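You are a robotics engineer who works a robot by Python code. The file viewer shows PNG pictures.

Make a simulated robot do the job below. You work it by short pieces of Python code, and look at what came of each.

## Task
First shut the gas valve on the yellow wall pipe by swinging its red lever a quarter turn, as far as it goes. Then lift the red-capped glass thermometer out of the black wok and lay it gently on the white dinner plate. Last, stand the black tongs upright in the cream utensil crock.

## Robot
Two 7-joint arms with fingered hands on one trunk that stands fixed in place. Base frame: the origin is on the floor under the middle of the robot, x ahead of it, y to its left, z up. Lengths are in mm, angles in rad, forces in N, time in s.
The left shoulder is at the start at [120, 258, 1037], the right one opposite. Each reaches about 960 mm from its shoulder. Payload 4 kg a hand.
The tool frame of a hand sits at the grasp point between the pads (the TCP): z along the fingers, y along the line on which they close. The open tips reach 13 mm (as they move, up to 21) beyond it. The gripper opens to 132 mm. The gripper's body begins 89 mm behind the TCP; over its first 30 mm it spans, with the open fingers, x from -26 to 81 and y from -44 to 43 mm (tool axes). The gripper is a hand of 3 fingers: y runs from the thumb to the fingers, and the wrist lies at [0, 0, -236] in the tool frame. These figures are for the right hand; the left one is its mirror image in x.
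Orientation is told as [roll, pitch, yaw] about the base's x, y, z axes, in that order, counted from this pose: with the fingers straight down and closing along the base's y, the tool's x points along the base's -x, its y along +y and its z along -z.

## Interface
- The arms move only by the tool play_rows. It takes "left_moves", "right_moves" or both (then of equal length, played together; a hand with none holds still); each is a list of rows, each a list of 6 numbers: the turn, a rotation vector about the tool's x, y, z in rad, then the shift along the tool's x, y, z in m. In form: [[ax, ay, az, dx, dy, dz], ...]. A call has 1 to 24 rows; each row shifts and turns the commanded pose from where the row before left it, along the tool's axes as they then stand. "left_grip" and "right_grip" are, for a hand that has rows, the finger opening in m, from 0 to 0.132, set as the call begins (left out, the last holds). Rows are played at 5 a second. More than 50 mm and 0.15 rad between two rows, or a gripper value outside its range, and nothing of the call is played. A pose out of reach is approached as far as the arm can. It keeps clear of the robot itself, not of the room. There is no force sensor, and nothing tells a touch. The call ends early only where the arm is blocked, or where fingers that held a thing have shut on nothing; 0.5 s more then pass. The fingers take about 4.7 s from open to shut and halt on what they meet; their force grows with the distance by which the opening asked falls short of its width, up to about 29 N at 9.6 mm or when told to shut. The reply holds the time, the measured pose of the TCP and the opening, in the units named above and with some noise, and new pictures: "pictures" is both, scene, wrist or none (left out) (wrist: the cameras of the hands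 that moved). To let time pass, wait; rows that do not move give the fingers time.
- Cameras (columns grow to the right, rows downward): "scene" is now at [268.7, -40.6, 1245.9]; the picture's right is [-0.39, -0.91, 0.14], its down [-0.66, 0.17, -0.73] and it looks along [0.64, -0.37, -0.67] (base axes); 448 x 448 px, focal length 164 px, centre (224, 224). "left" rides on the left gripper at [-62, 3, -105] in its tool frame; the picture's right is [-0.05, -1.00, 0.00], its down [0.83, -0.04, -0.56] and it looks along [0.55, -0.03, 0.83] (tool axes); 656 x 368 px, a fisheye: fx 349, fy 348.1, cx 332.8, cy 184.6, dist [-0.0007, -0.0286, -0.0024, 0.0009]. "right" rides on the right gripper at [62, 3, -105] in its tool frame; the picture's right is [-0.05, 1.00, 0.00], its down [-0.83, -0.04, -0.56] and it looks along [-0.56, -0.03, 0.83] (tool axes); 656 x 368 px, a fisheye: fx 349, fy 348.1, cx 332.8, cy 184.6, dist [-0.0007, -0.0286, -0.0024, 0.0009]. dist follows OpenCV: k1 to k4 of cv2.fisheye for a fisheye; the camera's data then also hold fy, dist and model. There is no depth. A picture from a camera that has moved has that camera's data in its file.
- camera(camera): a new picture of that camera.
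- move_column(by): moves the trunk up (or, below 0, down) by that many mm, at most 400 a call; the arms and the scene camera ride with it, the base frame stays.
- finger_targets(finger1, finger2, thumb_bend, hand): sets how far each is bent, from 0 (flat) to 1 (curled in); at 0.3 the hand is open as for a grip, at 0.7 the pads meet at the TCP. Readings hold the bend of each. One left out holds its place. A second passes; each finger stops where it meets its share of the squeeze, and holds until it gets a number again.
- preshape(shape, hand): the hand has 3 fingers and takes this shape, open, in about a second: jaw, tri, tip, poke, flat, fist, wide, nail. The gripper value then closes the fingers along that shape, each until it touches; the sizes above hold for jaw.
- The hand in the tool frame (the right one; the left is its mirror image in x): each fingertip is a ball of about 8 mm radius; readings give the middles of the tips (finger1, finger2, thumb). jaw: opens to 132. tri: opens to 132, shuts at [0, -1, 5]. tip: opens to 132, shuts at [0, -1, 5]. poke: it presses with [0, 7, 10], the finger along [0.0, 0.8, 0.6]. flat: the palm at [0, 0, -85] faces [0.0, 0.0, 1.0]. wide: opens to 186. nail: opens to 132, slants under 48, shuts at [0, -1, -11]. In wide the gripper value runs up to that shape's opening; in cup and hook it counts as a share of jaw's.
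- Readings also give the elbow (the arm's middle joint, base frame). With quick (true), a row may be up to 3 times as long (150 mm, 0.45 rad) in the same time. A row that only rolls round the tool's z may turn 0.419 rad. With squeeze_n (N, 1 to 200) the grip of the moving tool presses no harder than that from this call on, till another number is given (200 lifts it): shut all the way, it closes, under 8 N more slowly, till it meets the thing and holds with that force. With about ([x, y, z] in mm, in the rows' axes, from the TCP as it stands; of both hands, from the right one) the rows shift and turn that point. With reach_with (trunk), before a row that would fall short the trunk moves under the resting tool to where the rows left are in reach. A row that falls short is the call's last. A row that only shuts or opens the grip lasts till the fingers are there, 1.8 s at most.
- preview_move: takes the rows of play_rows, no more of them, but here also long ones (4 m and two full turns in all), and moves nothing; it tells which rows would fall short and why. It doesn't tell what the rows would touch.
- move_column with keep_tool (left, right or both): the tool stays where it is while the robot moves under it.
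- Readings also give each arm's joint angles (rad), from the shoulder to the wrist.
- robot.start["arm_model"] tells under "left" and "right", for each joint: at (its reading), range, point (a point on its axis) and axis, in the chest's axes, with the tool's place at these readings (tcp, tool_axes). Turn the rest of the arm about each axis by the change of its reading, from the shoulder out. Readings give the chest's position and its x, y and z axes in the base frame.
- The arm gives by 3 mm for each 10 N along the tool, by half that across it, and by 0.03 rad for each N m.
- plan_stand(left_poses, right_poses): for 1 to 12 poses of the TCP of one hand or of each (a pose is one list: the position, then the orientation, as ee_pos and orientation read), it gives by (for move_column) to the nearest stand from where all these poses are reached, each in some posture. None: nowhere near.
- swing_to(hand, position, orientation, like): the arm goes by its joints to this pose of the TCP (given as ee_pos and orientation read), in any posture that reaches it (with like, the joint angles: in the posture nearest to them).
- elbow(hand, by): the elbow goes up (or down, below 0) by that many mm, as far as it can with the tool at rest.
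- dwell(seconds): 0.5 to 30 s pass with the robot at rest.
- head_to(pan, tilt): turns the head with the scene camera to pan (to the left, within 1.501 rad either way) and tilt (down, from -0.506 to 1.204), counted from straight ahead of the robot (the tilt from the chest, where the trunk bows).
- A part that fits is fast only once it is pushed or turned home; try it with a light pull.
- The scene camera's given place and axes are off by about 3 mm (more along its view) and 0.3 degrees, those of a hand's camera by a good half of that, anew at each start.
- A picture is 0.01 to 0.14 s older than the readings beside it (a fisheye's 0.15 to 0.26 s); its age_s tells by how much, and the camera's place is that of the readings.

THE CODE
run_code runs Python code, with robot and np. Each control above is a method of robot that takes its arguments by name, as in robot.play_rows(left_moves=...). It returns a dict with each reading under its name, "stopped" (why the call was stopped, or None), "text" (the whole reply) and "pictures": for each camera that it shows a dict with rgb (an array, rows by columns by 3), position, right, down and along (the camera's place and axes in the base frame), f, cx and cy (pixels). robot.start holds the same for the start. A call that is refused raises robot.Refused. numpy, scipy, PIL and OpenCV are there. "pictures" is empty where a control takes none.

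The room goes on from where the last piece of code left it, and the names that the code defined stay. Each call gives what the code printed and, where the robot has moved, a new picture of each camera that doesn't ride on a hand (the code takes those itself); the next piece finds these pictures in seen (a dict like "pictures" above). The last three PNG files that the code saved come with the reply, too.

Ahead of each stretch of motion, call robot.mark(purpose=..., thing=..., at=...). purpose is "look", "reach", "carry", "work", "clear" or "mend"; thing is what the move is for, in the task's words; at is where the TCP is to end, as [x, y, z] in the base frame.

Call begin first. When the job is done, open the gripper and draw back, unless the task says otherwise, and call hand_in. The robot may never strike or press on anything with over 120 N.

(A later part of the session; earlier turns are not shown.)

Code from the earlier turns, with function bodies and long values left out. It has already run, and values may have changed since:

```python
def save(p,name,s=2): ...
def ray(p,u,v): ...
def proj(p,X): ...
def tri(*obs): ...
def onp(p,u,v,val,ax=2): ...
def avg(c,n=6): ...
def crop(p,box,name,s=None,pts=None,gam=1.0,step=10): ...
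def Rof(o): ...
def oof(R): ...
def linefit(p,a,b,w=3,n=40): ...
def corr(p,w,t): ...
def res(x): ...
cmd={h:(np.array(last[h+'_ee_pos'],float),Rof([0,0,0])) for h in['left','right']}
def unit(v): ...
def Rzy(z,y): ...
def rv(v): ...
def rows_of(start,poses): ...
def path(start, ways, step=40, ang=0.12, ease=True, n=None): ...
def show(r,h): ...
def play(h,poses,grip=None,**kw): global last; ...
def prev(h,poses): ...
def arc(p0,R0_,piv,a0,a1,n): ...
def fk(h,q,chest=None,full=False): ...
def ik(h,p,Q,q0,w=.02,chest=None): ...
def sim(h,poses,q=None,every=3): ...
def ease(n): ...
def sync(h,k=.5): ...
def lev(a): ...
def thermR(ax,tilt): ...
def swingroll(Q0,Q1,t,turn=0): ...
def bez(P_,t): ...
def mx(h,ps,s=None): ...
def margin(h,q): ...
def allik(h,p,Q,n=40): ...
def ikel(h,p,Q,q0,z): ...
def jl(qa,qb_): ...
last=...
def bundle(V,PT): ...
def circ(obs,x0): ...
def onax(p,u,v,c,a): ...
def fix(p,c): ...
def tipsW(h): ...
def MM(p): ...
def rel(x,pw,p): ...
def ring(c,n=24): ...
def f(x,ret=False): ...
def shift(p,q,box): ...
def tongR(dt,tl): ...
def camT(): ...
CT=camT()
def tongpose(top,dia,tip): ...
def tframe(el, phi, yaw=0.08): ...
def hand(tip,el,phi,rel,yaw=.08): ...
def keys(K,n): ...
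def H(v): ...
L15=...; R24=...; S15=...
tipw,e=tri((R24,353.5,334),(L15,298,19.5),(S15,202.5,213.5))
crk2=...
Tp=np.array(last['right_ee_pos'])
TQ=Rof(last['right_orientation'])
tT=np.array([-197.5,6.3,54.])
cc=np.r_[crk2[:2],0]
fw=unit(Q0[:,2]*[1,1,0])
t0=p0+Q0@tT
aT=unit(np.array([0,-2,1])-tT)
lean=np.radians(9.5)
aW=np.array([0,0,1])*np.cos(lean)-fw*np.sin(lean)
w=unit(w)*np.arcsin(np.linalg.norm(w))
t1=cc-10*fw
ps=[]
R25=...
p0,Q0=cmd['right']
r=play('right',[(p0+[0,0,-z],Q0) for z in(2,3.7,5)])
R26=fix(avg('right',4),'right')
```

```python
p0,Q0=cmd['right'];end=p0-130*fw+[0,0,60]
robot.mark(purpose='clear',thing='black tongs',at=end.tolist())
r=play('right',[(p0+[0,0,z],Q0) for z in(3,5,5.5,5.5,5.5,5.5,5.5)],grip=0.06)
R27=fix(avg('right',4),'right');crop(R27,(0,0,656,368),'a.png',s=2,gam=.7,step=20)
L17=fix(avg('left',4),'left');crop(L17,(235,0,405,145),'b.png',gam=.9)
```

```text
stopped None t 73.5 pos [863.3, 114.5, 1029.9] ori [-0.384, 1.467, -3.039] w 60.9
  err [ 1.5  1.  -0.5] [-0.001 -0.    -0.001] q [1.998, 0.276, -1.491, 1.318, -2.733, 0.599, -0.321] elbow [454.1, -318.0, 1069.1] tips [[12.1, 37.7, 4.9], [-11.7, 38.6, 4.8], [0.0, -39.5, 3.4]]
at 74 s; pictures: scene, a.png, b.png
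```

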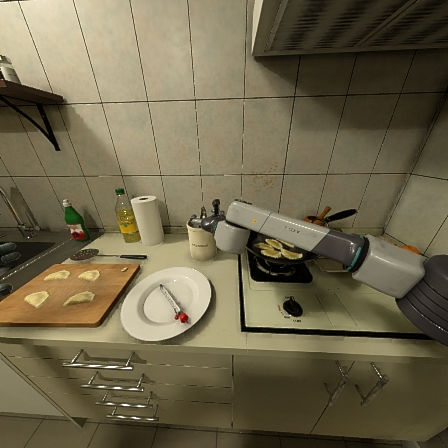

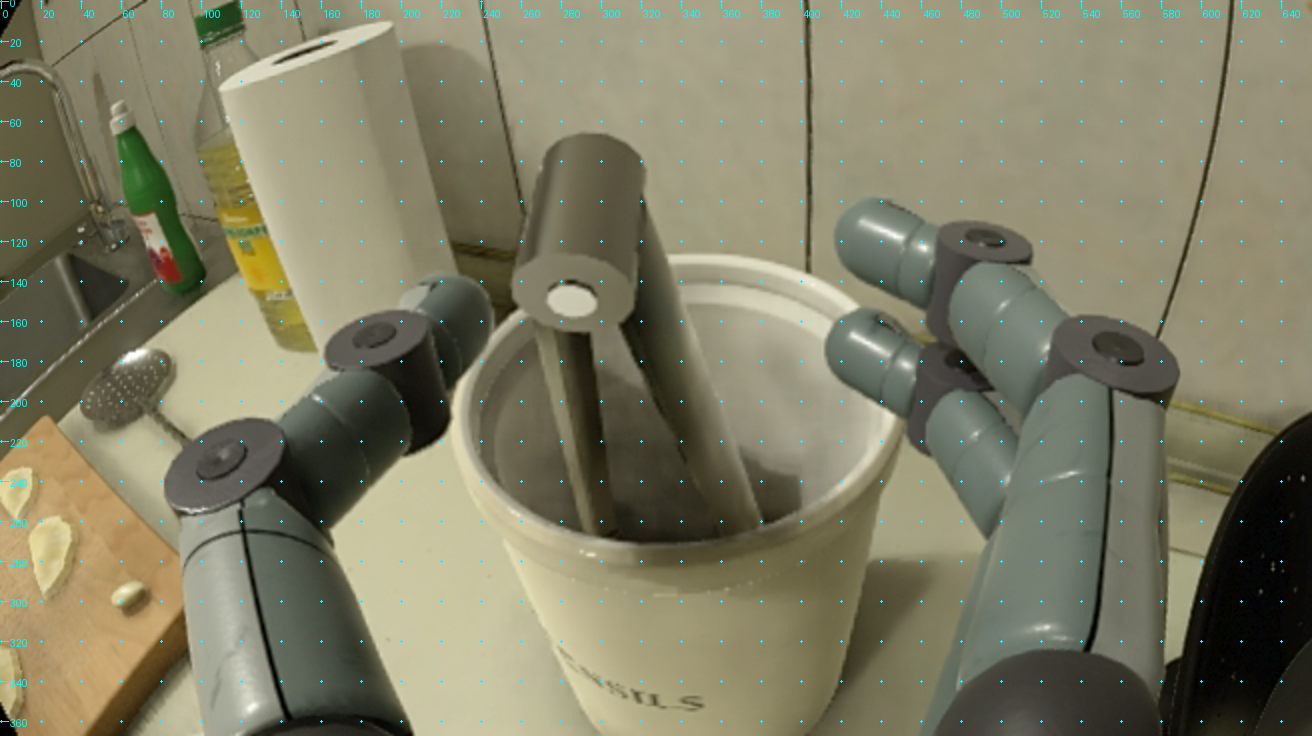

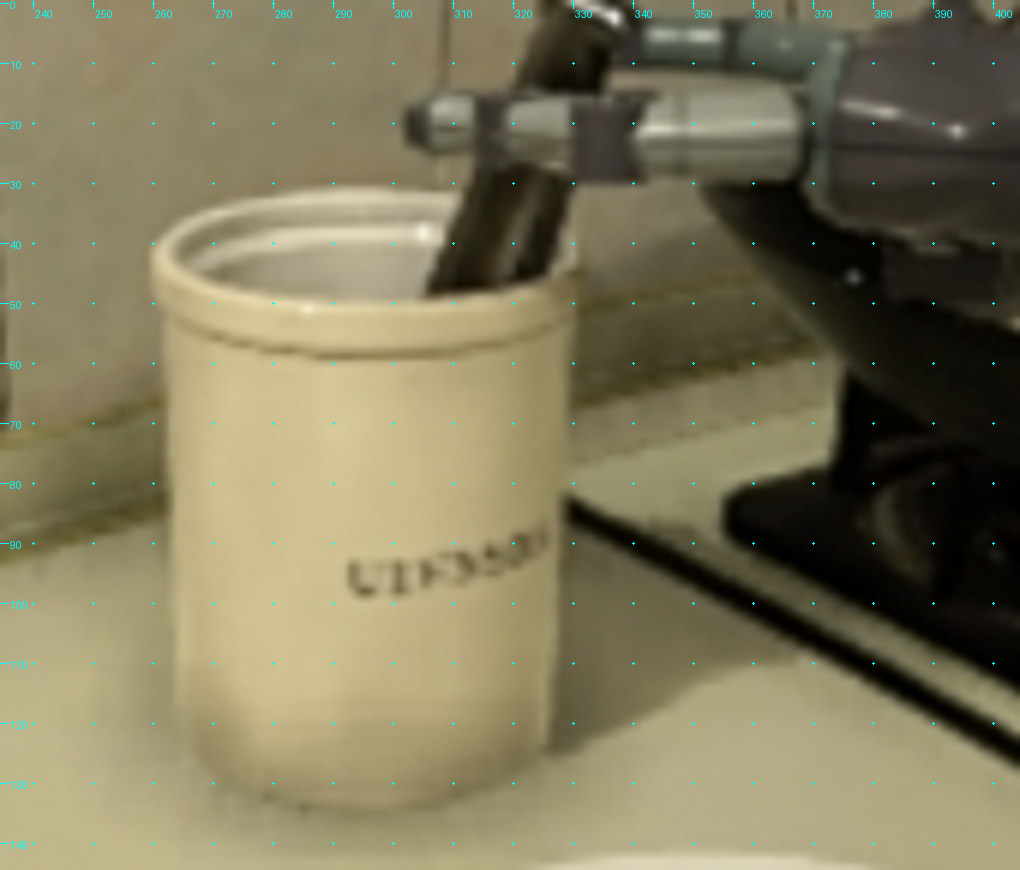

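```python
p0,Q0=cmd['right'];end=p0-170*fw+[0,0,70]
robot.mark(purpose='clear',thing='black tongs',at=end.tolist())
ps=[(bez([p0,p0-70*fw-8*Q0[:,1]+[0,0,10],end],t),Q0) for t in(.02,.07,.15,.26,.4,.56,.72,.86,.96,1)]
r=prev('right',ps)
if 'every row' in r['text']:
    r=play('right',ps,grip=0.10)
    R28=fix(avg('right',4),'right');crop(R28,(0,0,656,368),'a.png',s=2,gam=.7,step=20)
    L18=fix(avg('left',4),'left');crop(L18,(0,0,656,368),'b.png',s=3,gam=.9,step=20)
    S18=fix(avg('scene',4),'scene')
    crop(L18,(235,0,405,145),'c.png',gam=.7)
```

```text
every row is in reach
right fingertips at the last pose, as now bent (base frame): [[734.0, 5.0, 1110.0], [732.0, 4.0, 1086.0], [696.0, 72.0, 1101.0]]
stopped None t 75.9 pos [710.8, 36.5, 1100.6] ori [-0.387, 1.465, -3.04] w 98.5
  err [0.1 0.9 0.2] [-0.001  0.002  0.001] q [2.131, 0.649, -1.412, 1.95, -2.581, 0.899, -0.297] elbow [402.4, -440.2, 1103.6] tips [[12.1, 57.3, 5.6], [-11.6, 57.1, 6.2], [0.1, -59.0, 4.1]]
at 76 s; pictures: scene, a.png, b.png, c.png
```

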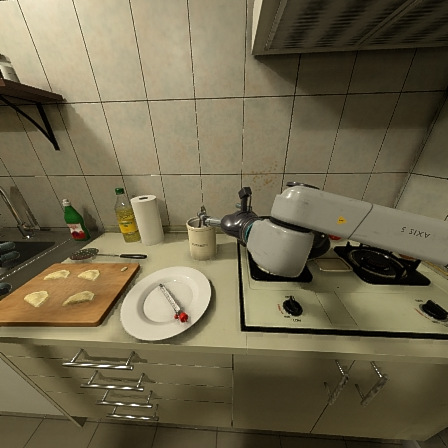

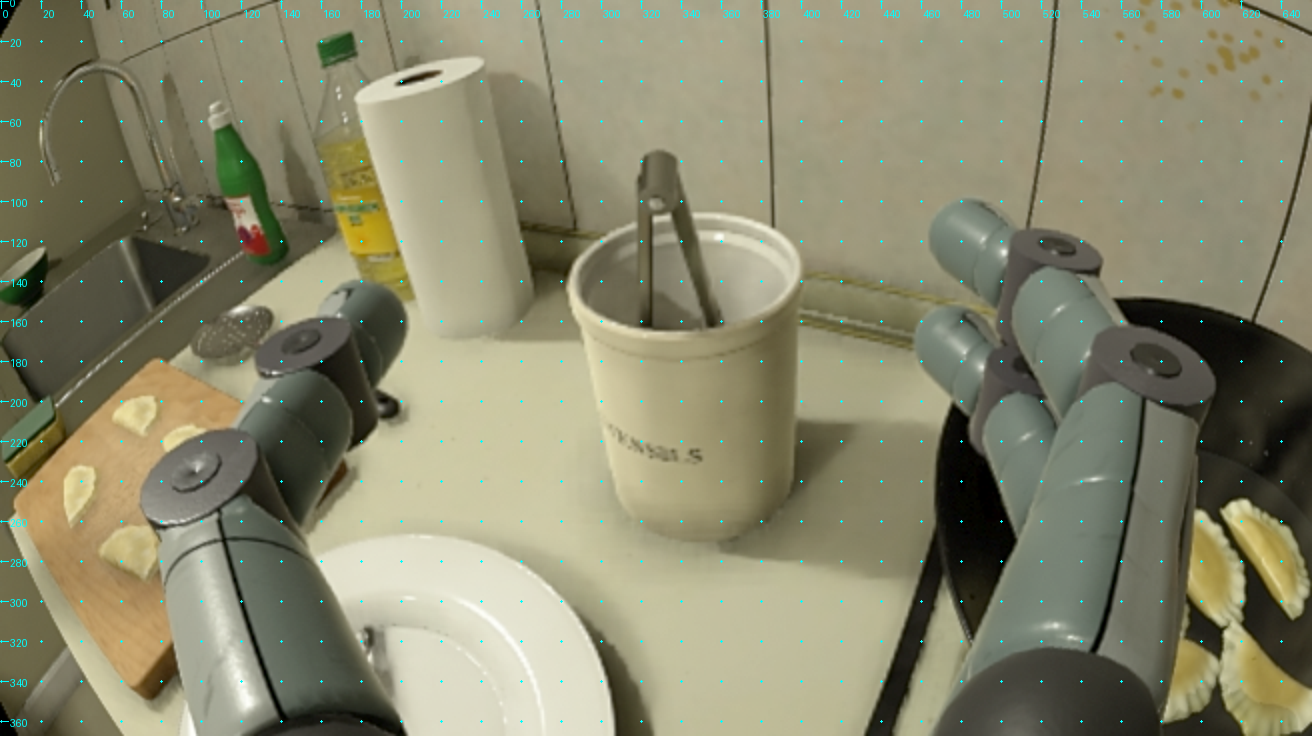

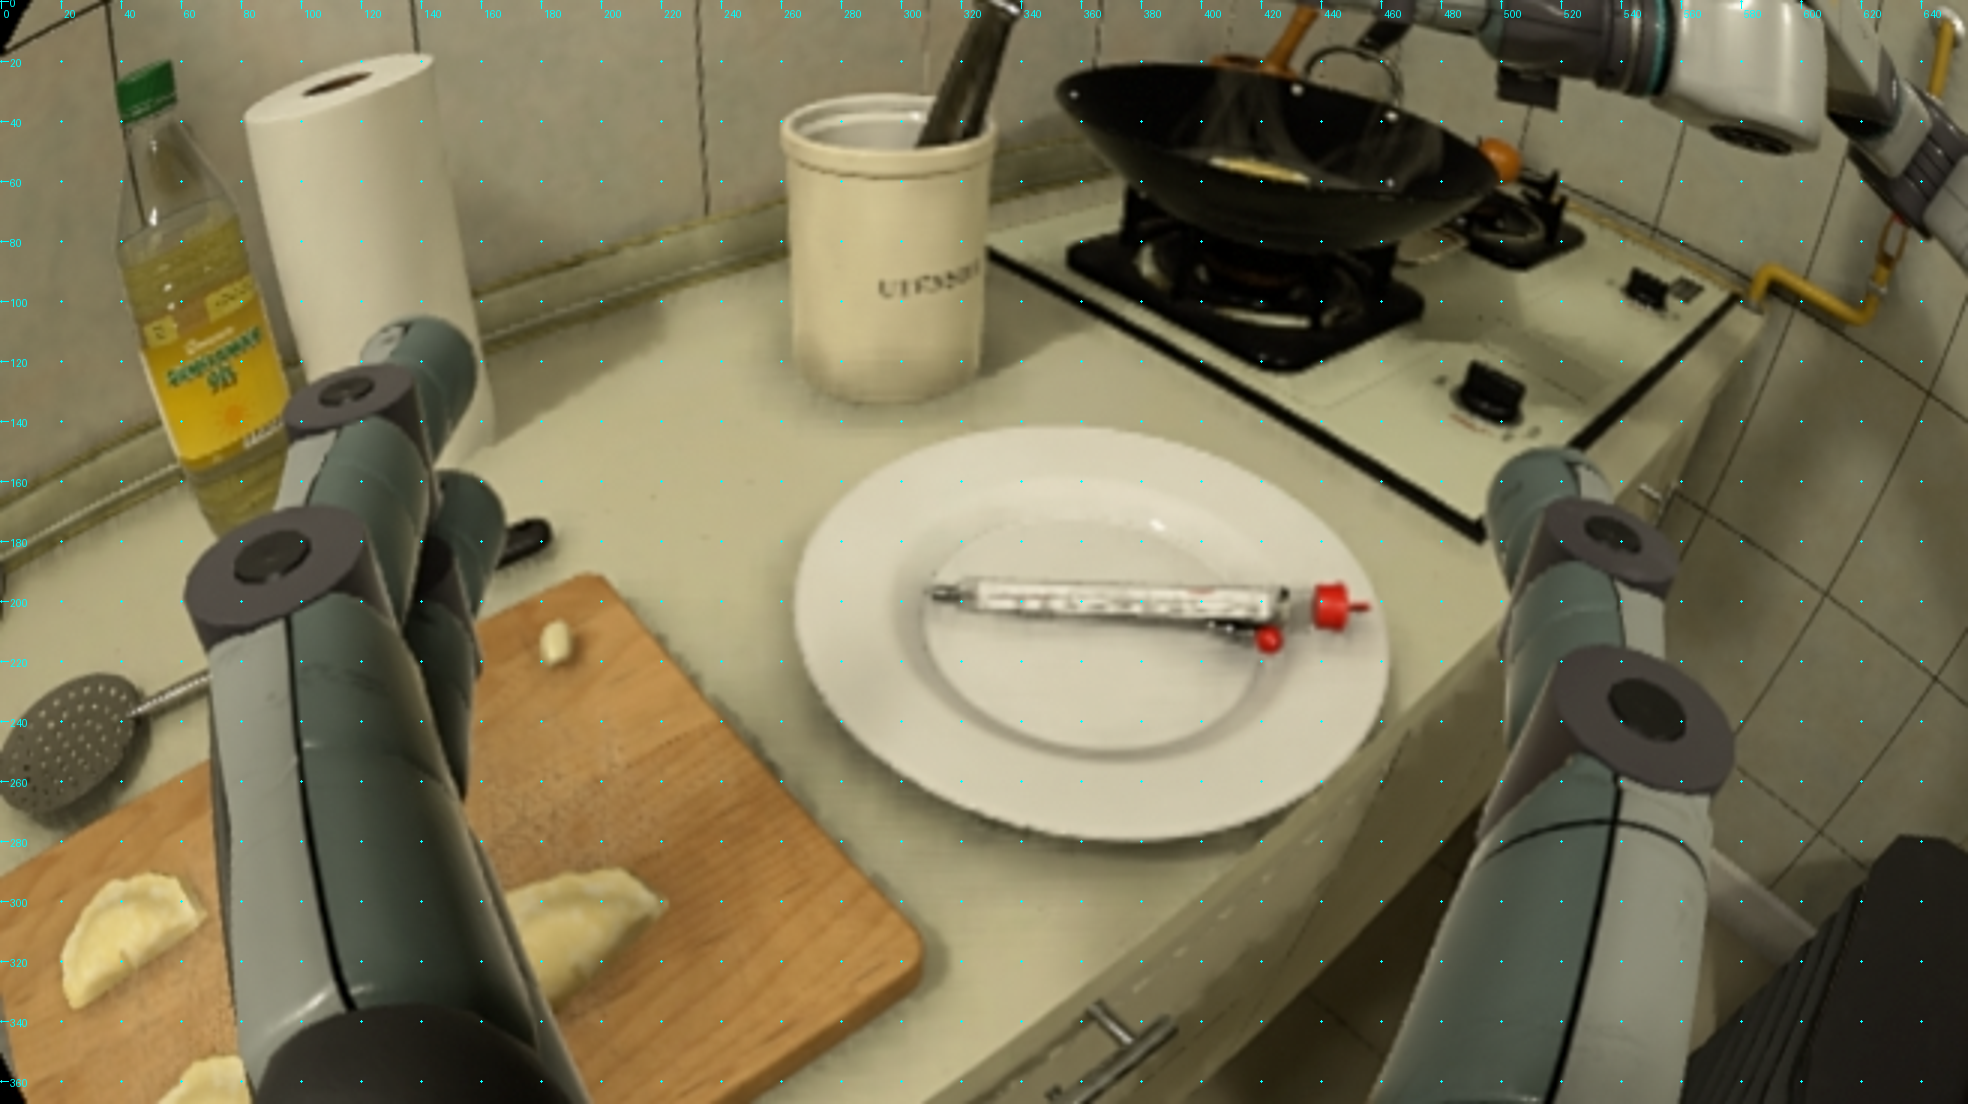

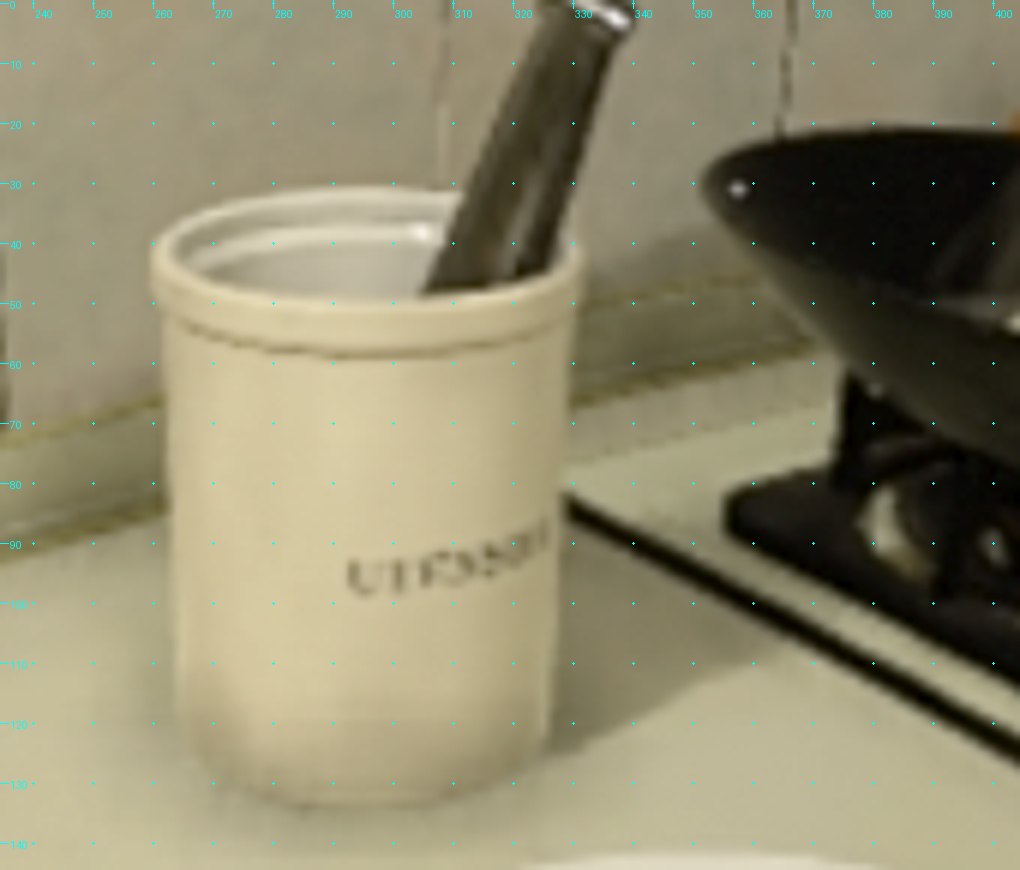

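```python
def pn(p,a,b): return np.cross(ray(p,*a)[1],ray(p,*b)[1])
d=unit(np.cross(pn(L18,(331.3,2),(316.3,46)),pn(R28,(328.5,90),(339,160))));print(d,np.degrees(np.arccos(abs(d[2]))))
crop(L18,(570,40,656,125),'a.png',gam=.7)
crop(R28,(270,60,420,280),'b.png',gam=.8)
```

```text
[-0.253 -0.115  0.961] 16.141529997394617
at 76 s; pictures: a.png, b.png
```

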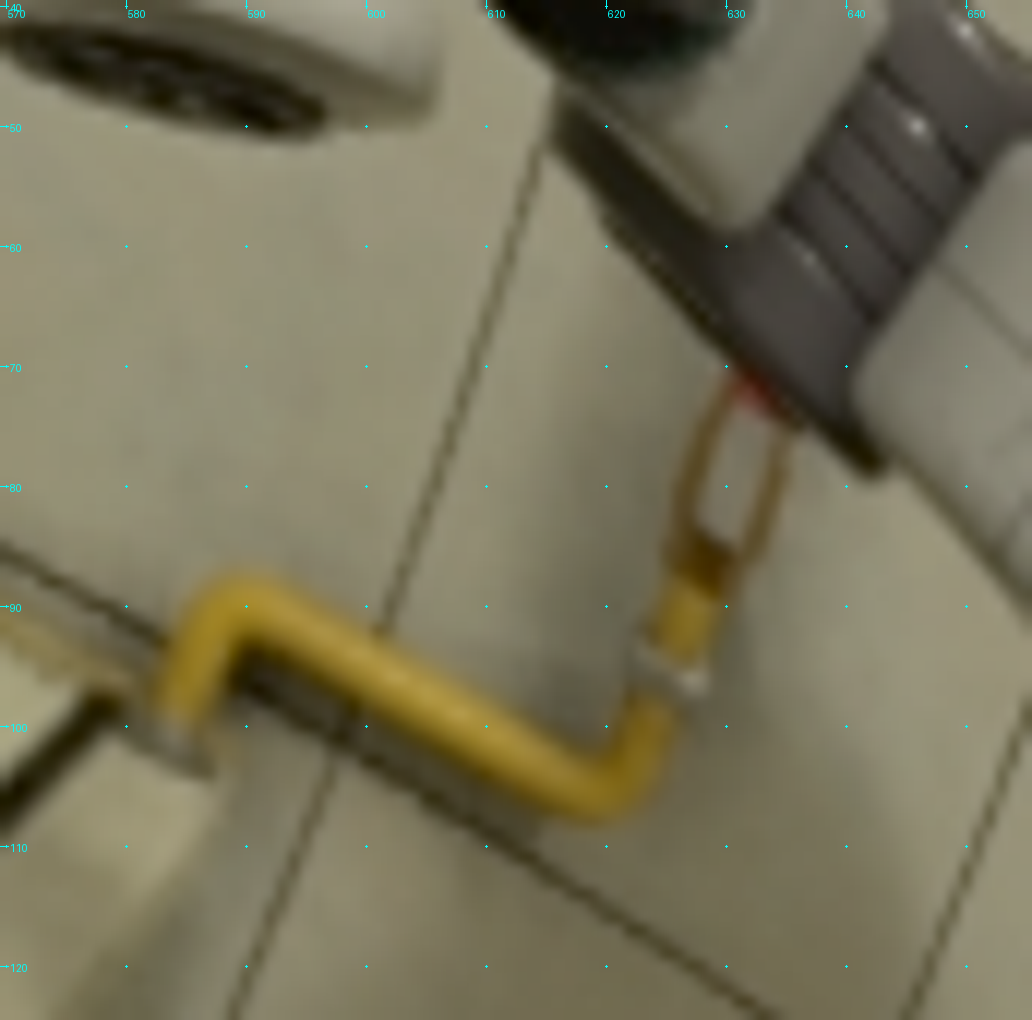

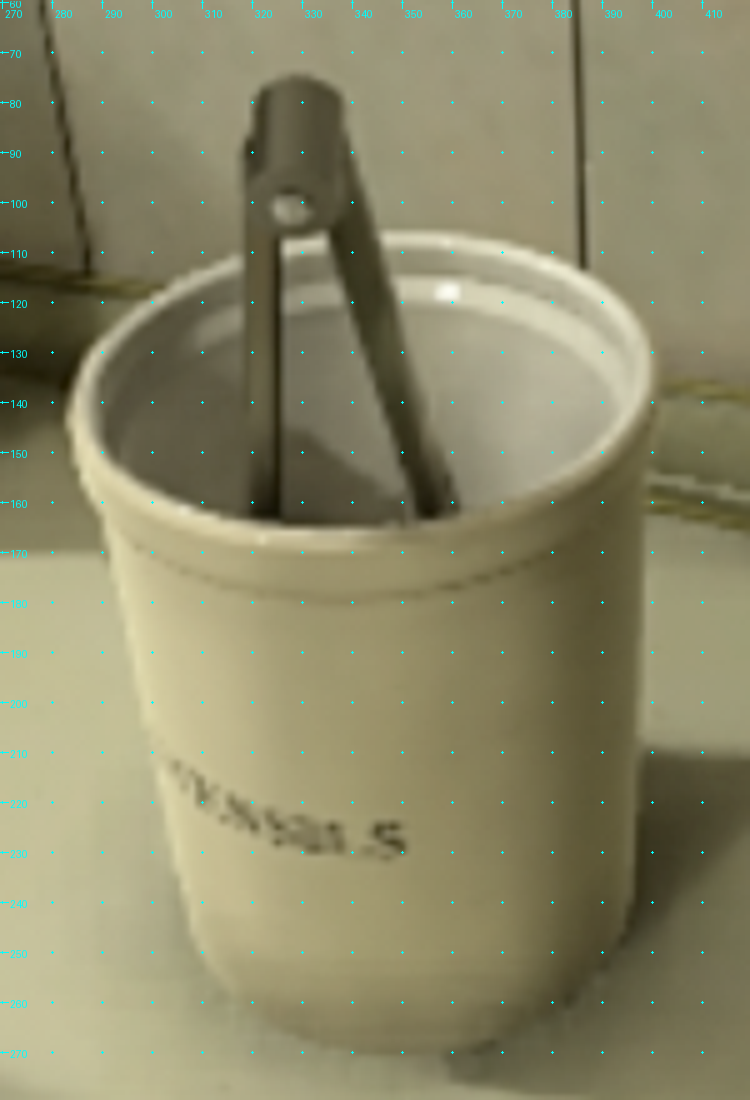

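Request:
hand_in()

```text
Handed in.
```

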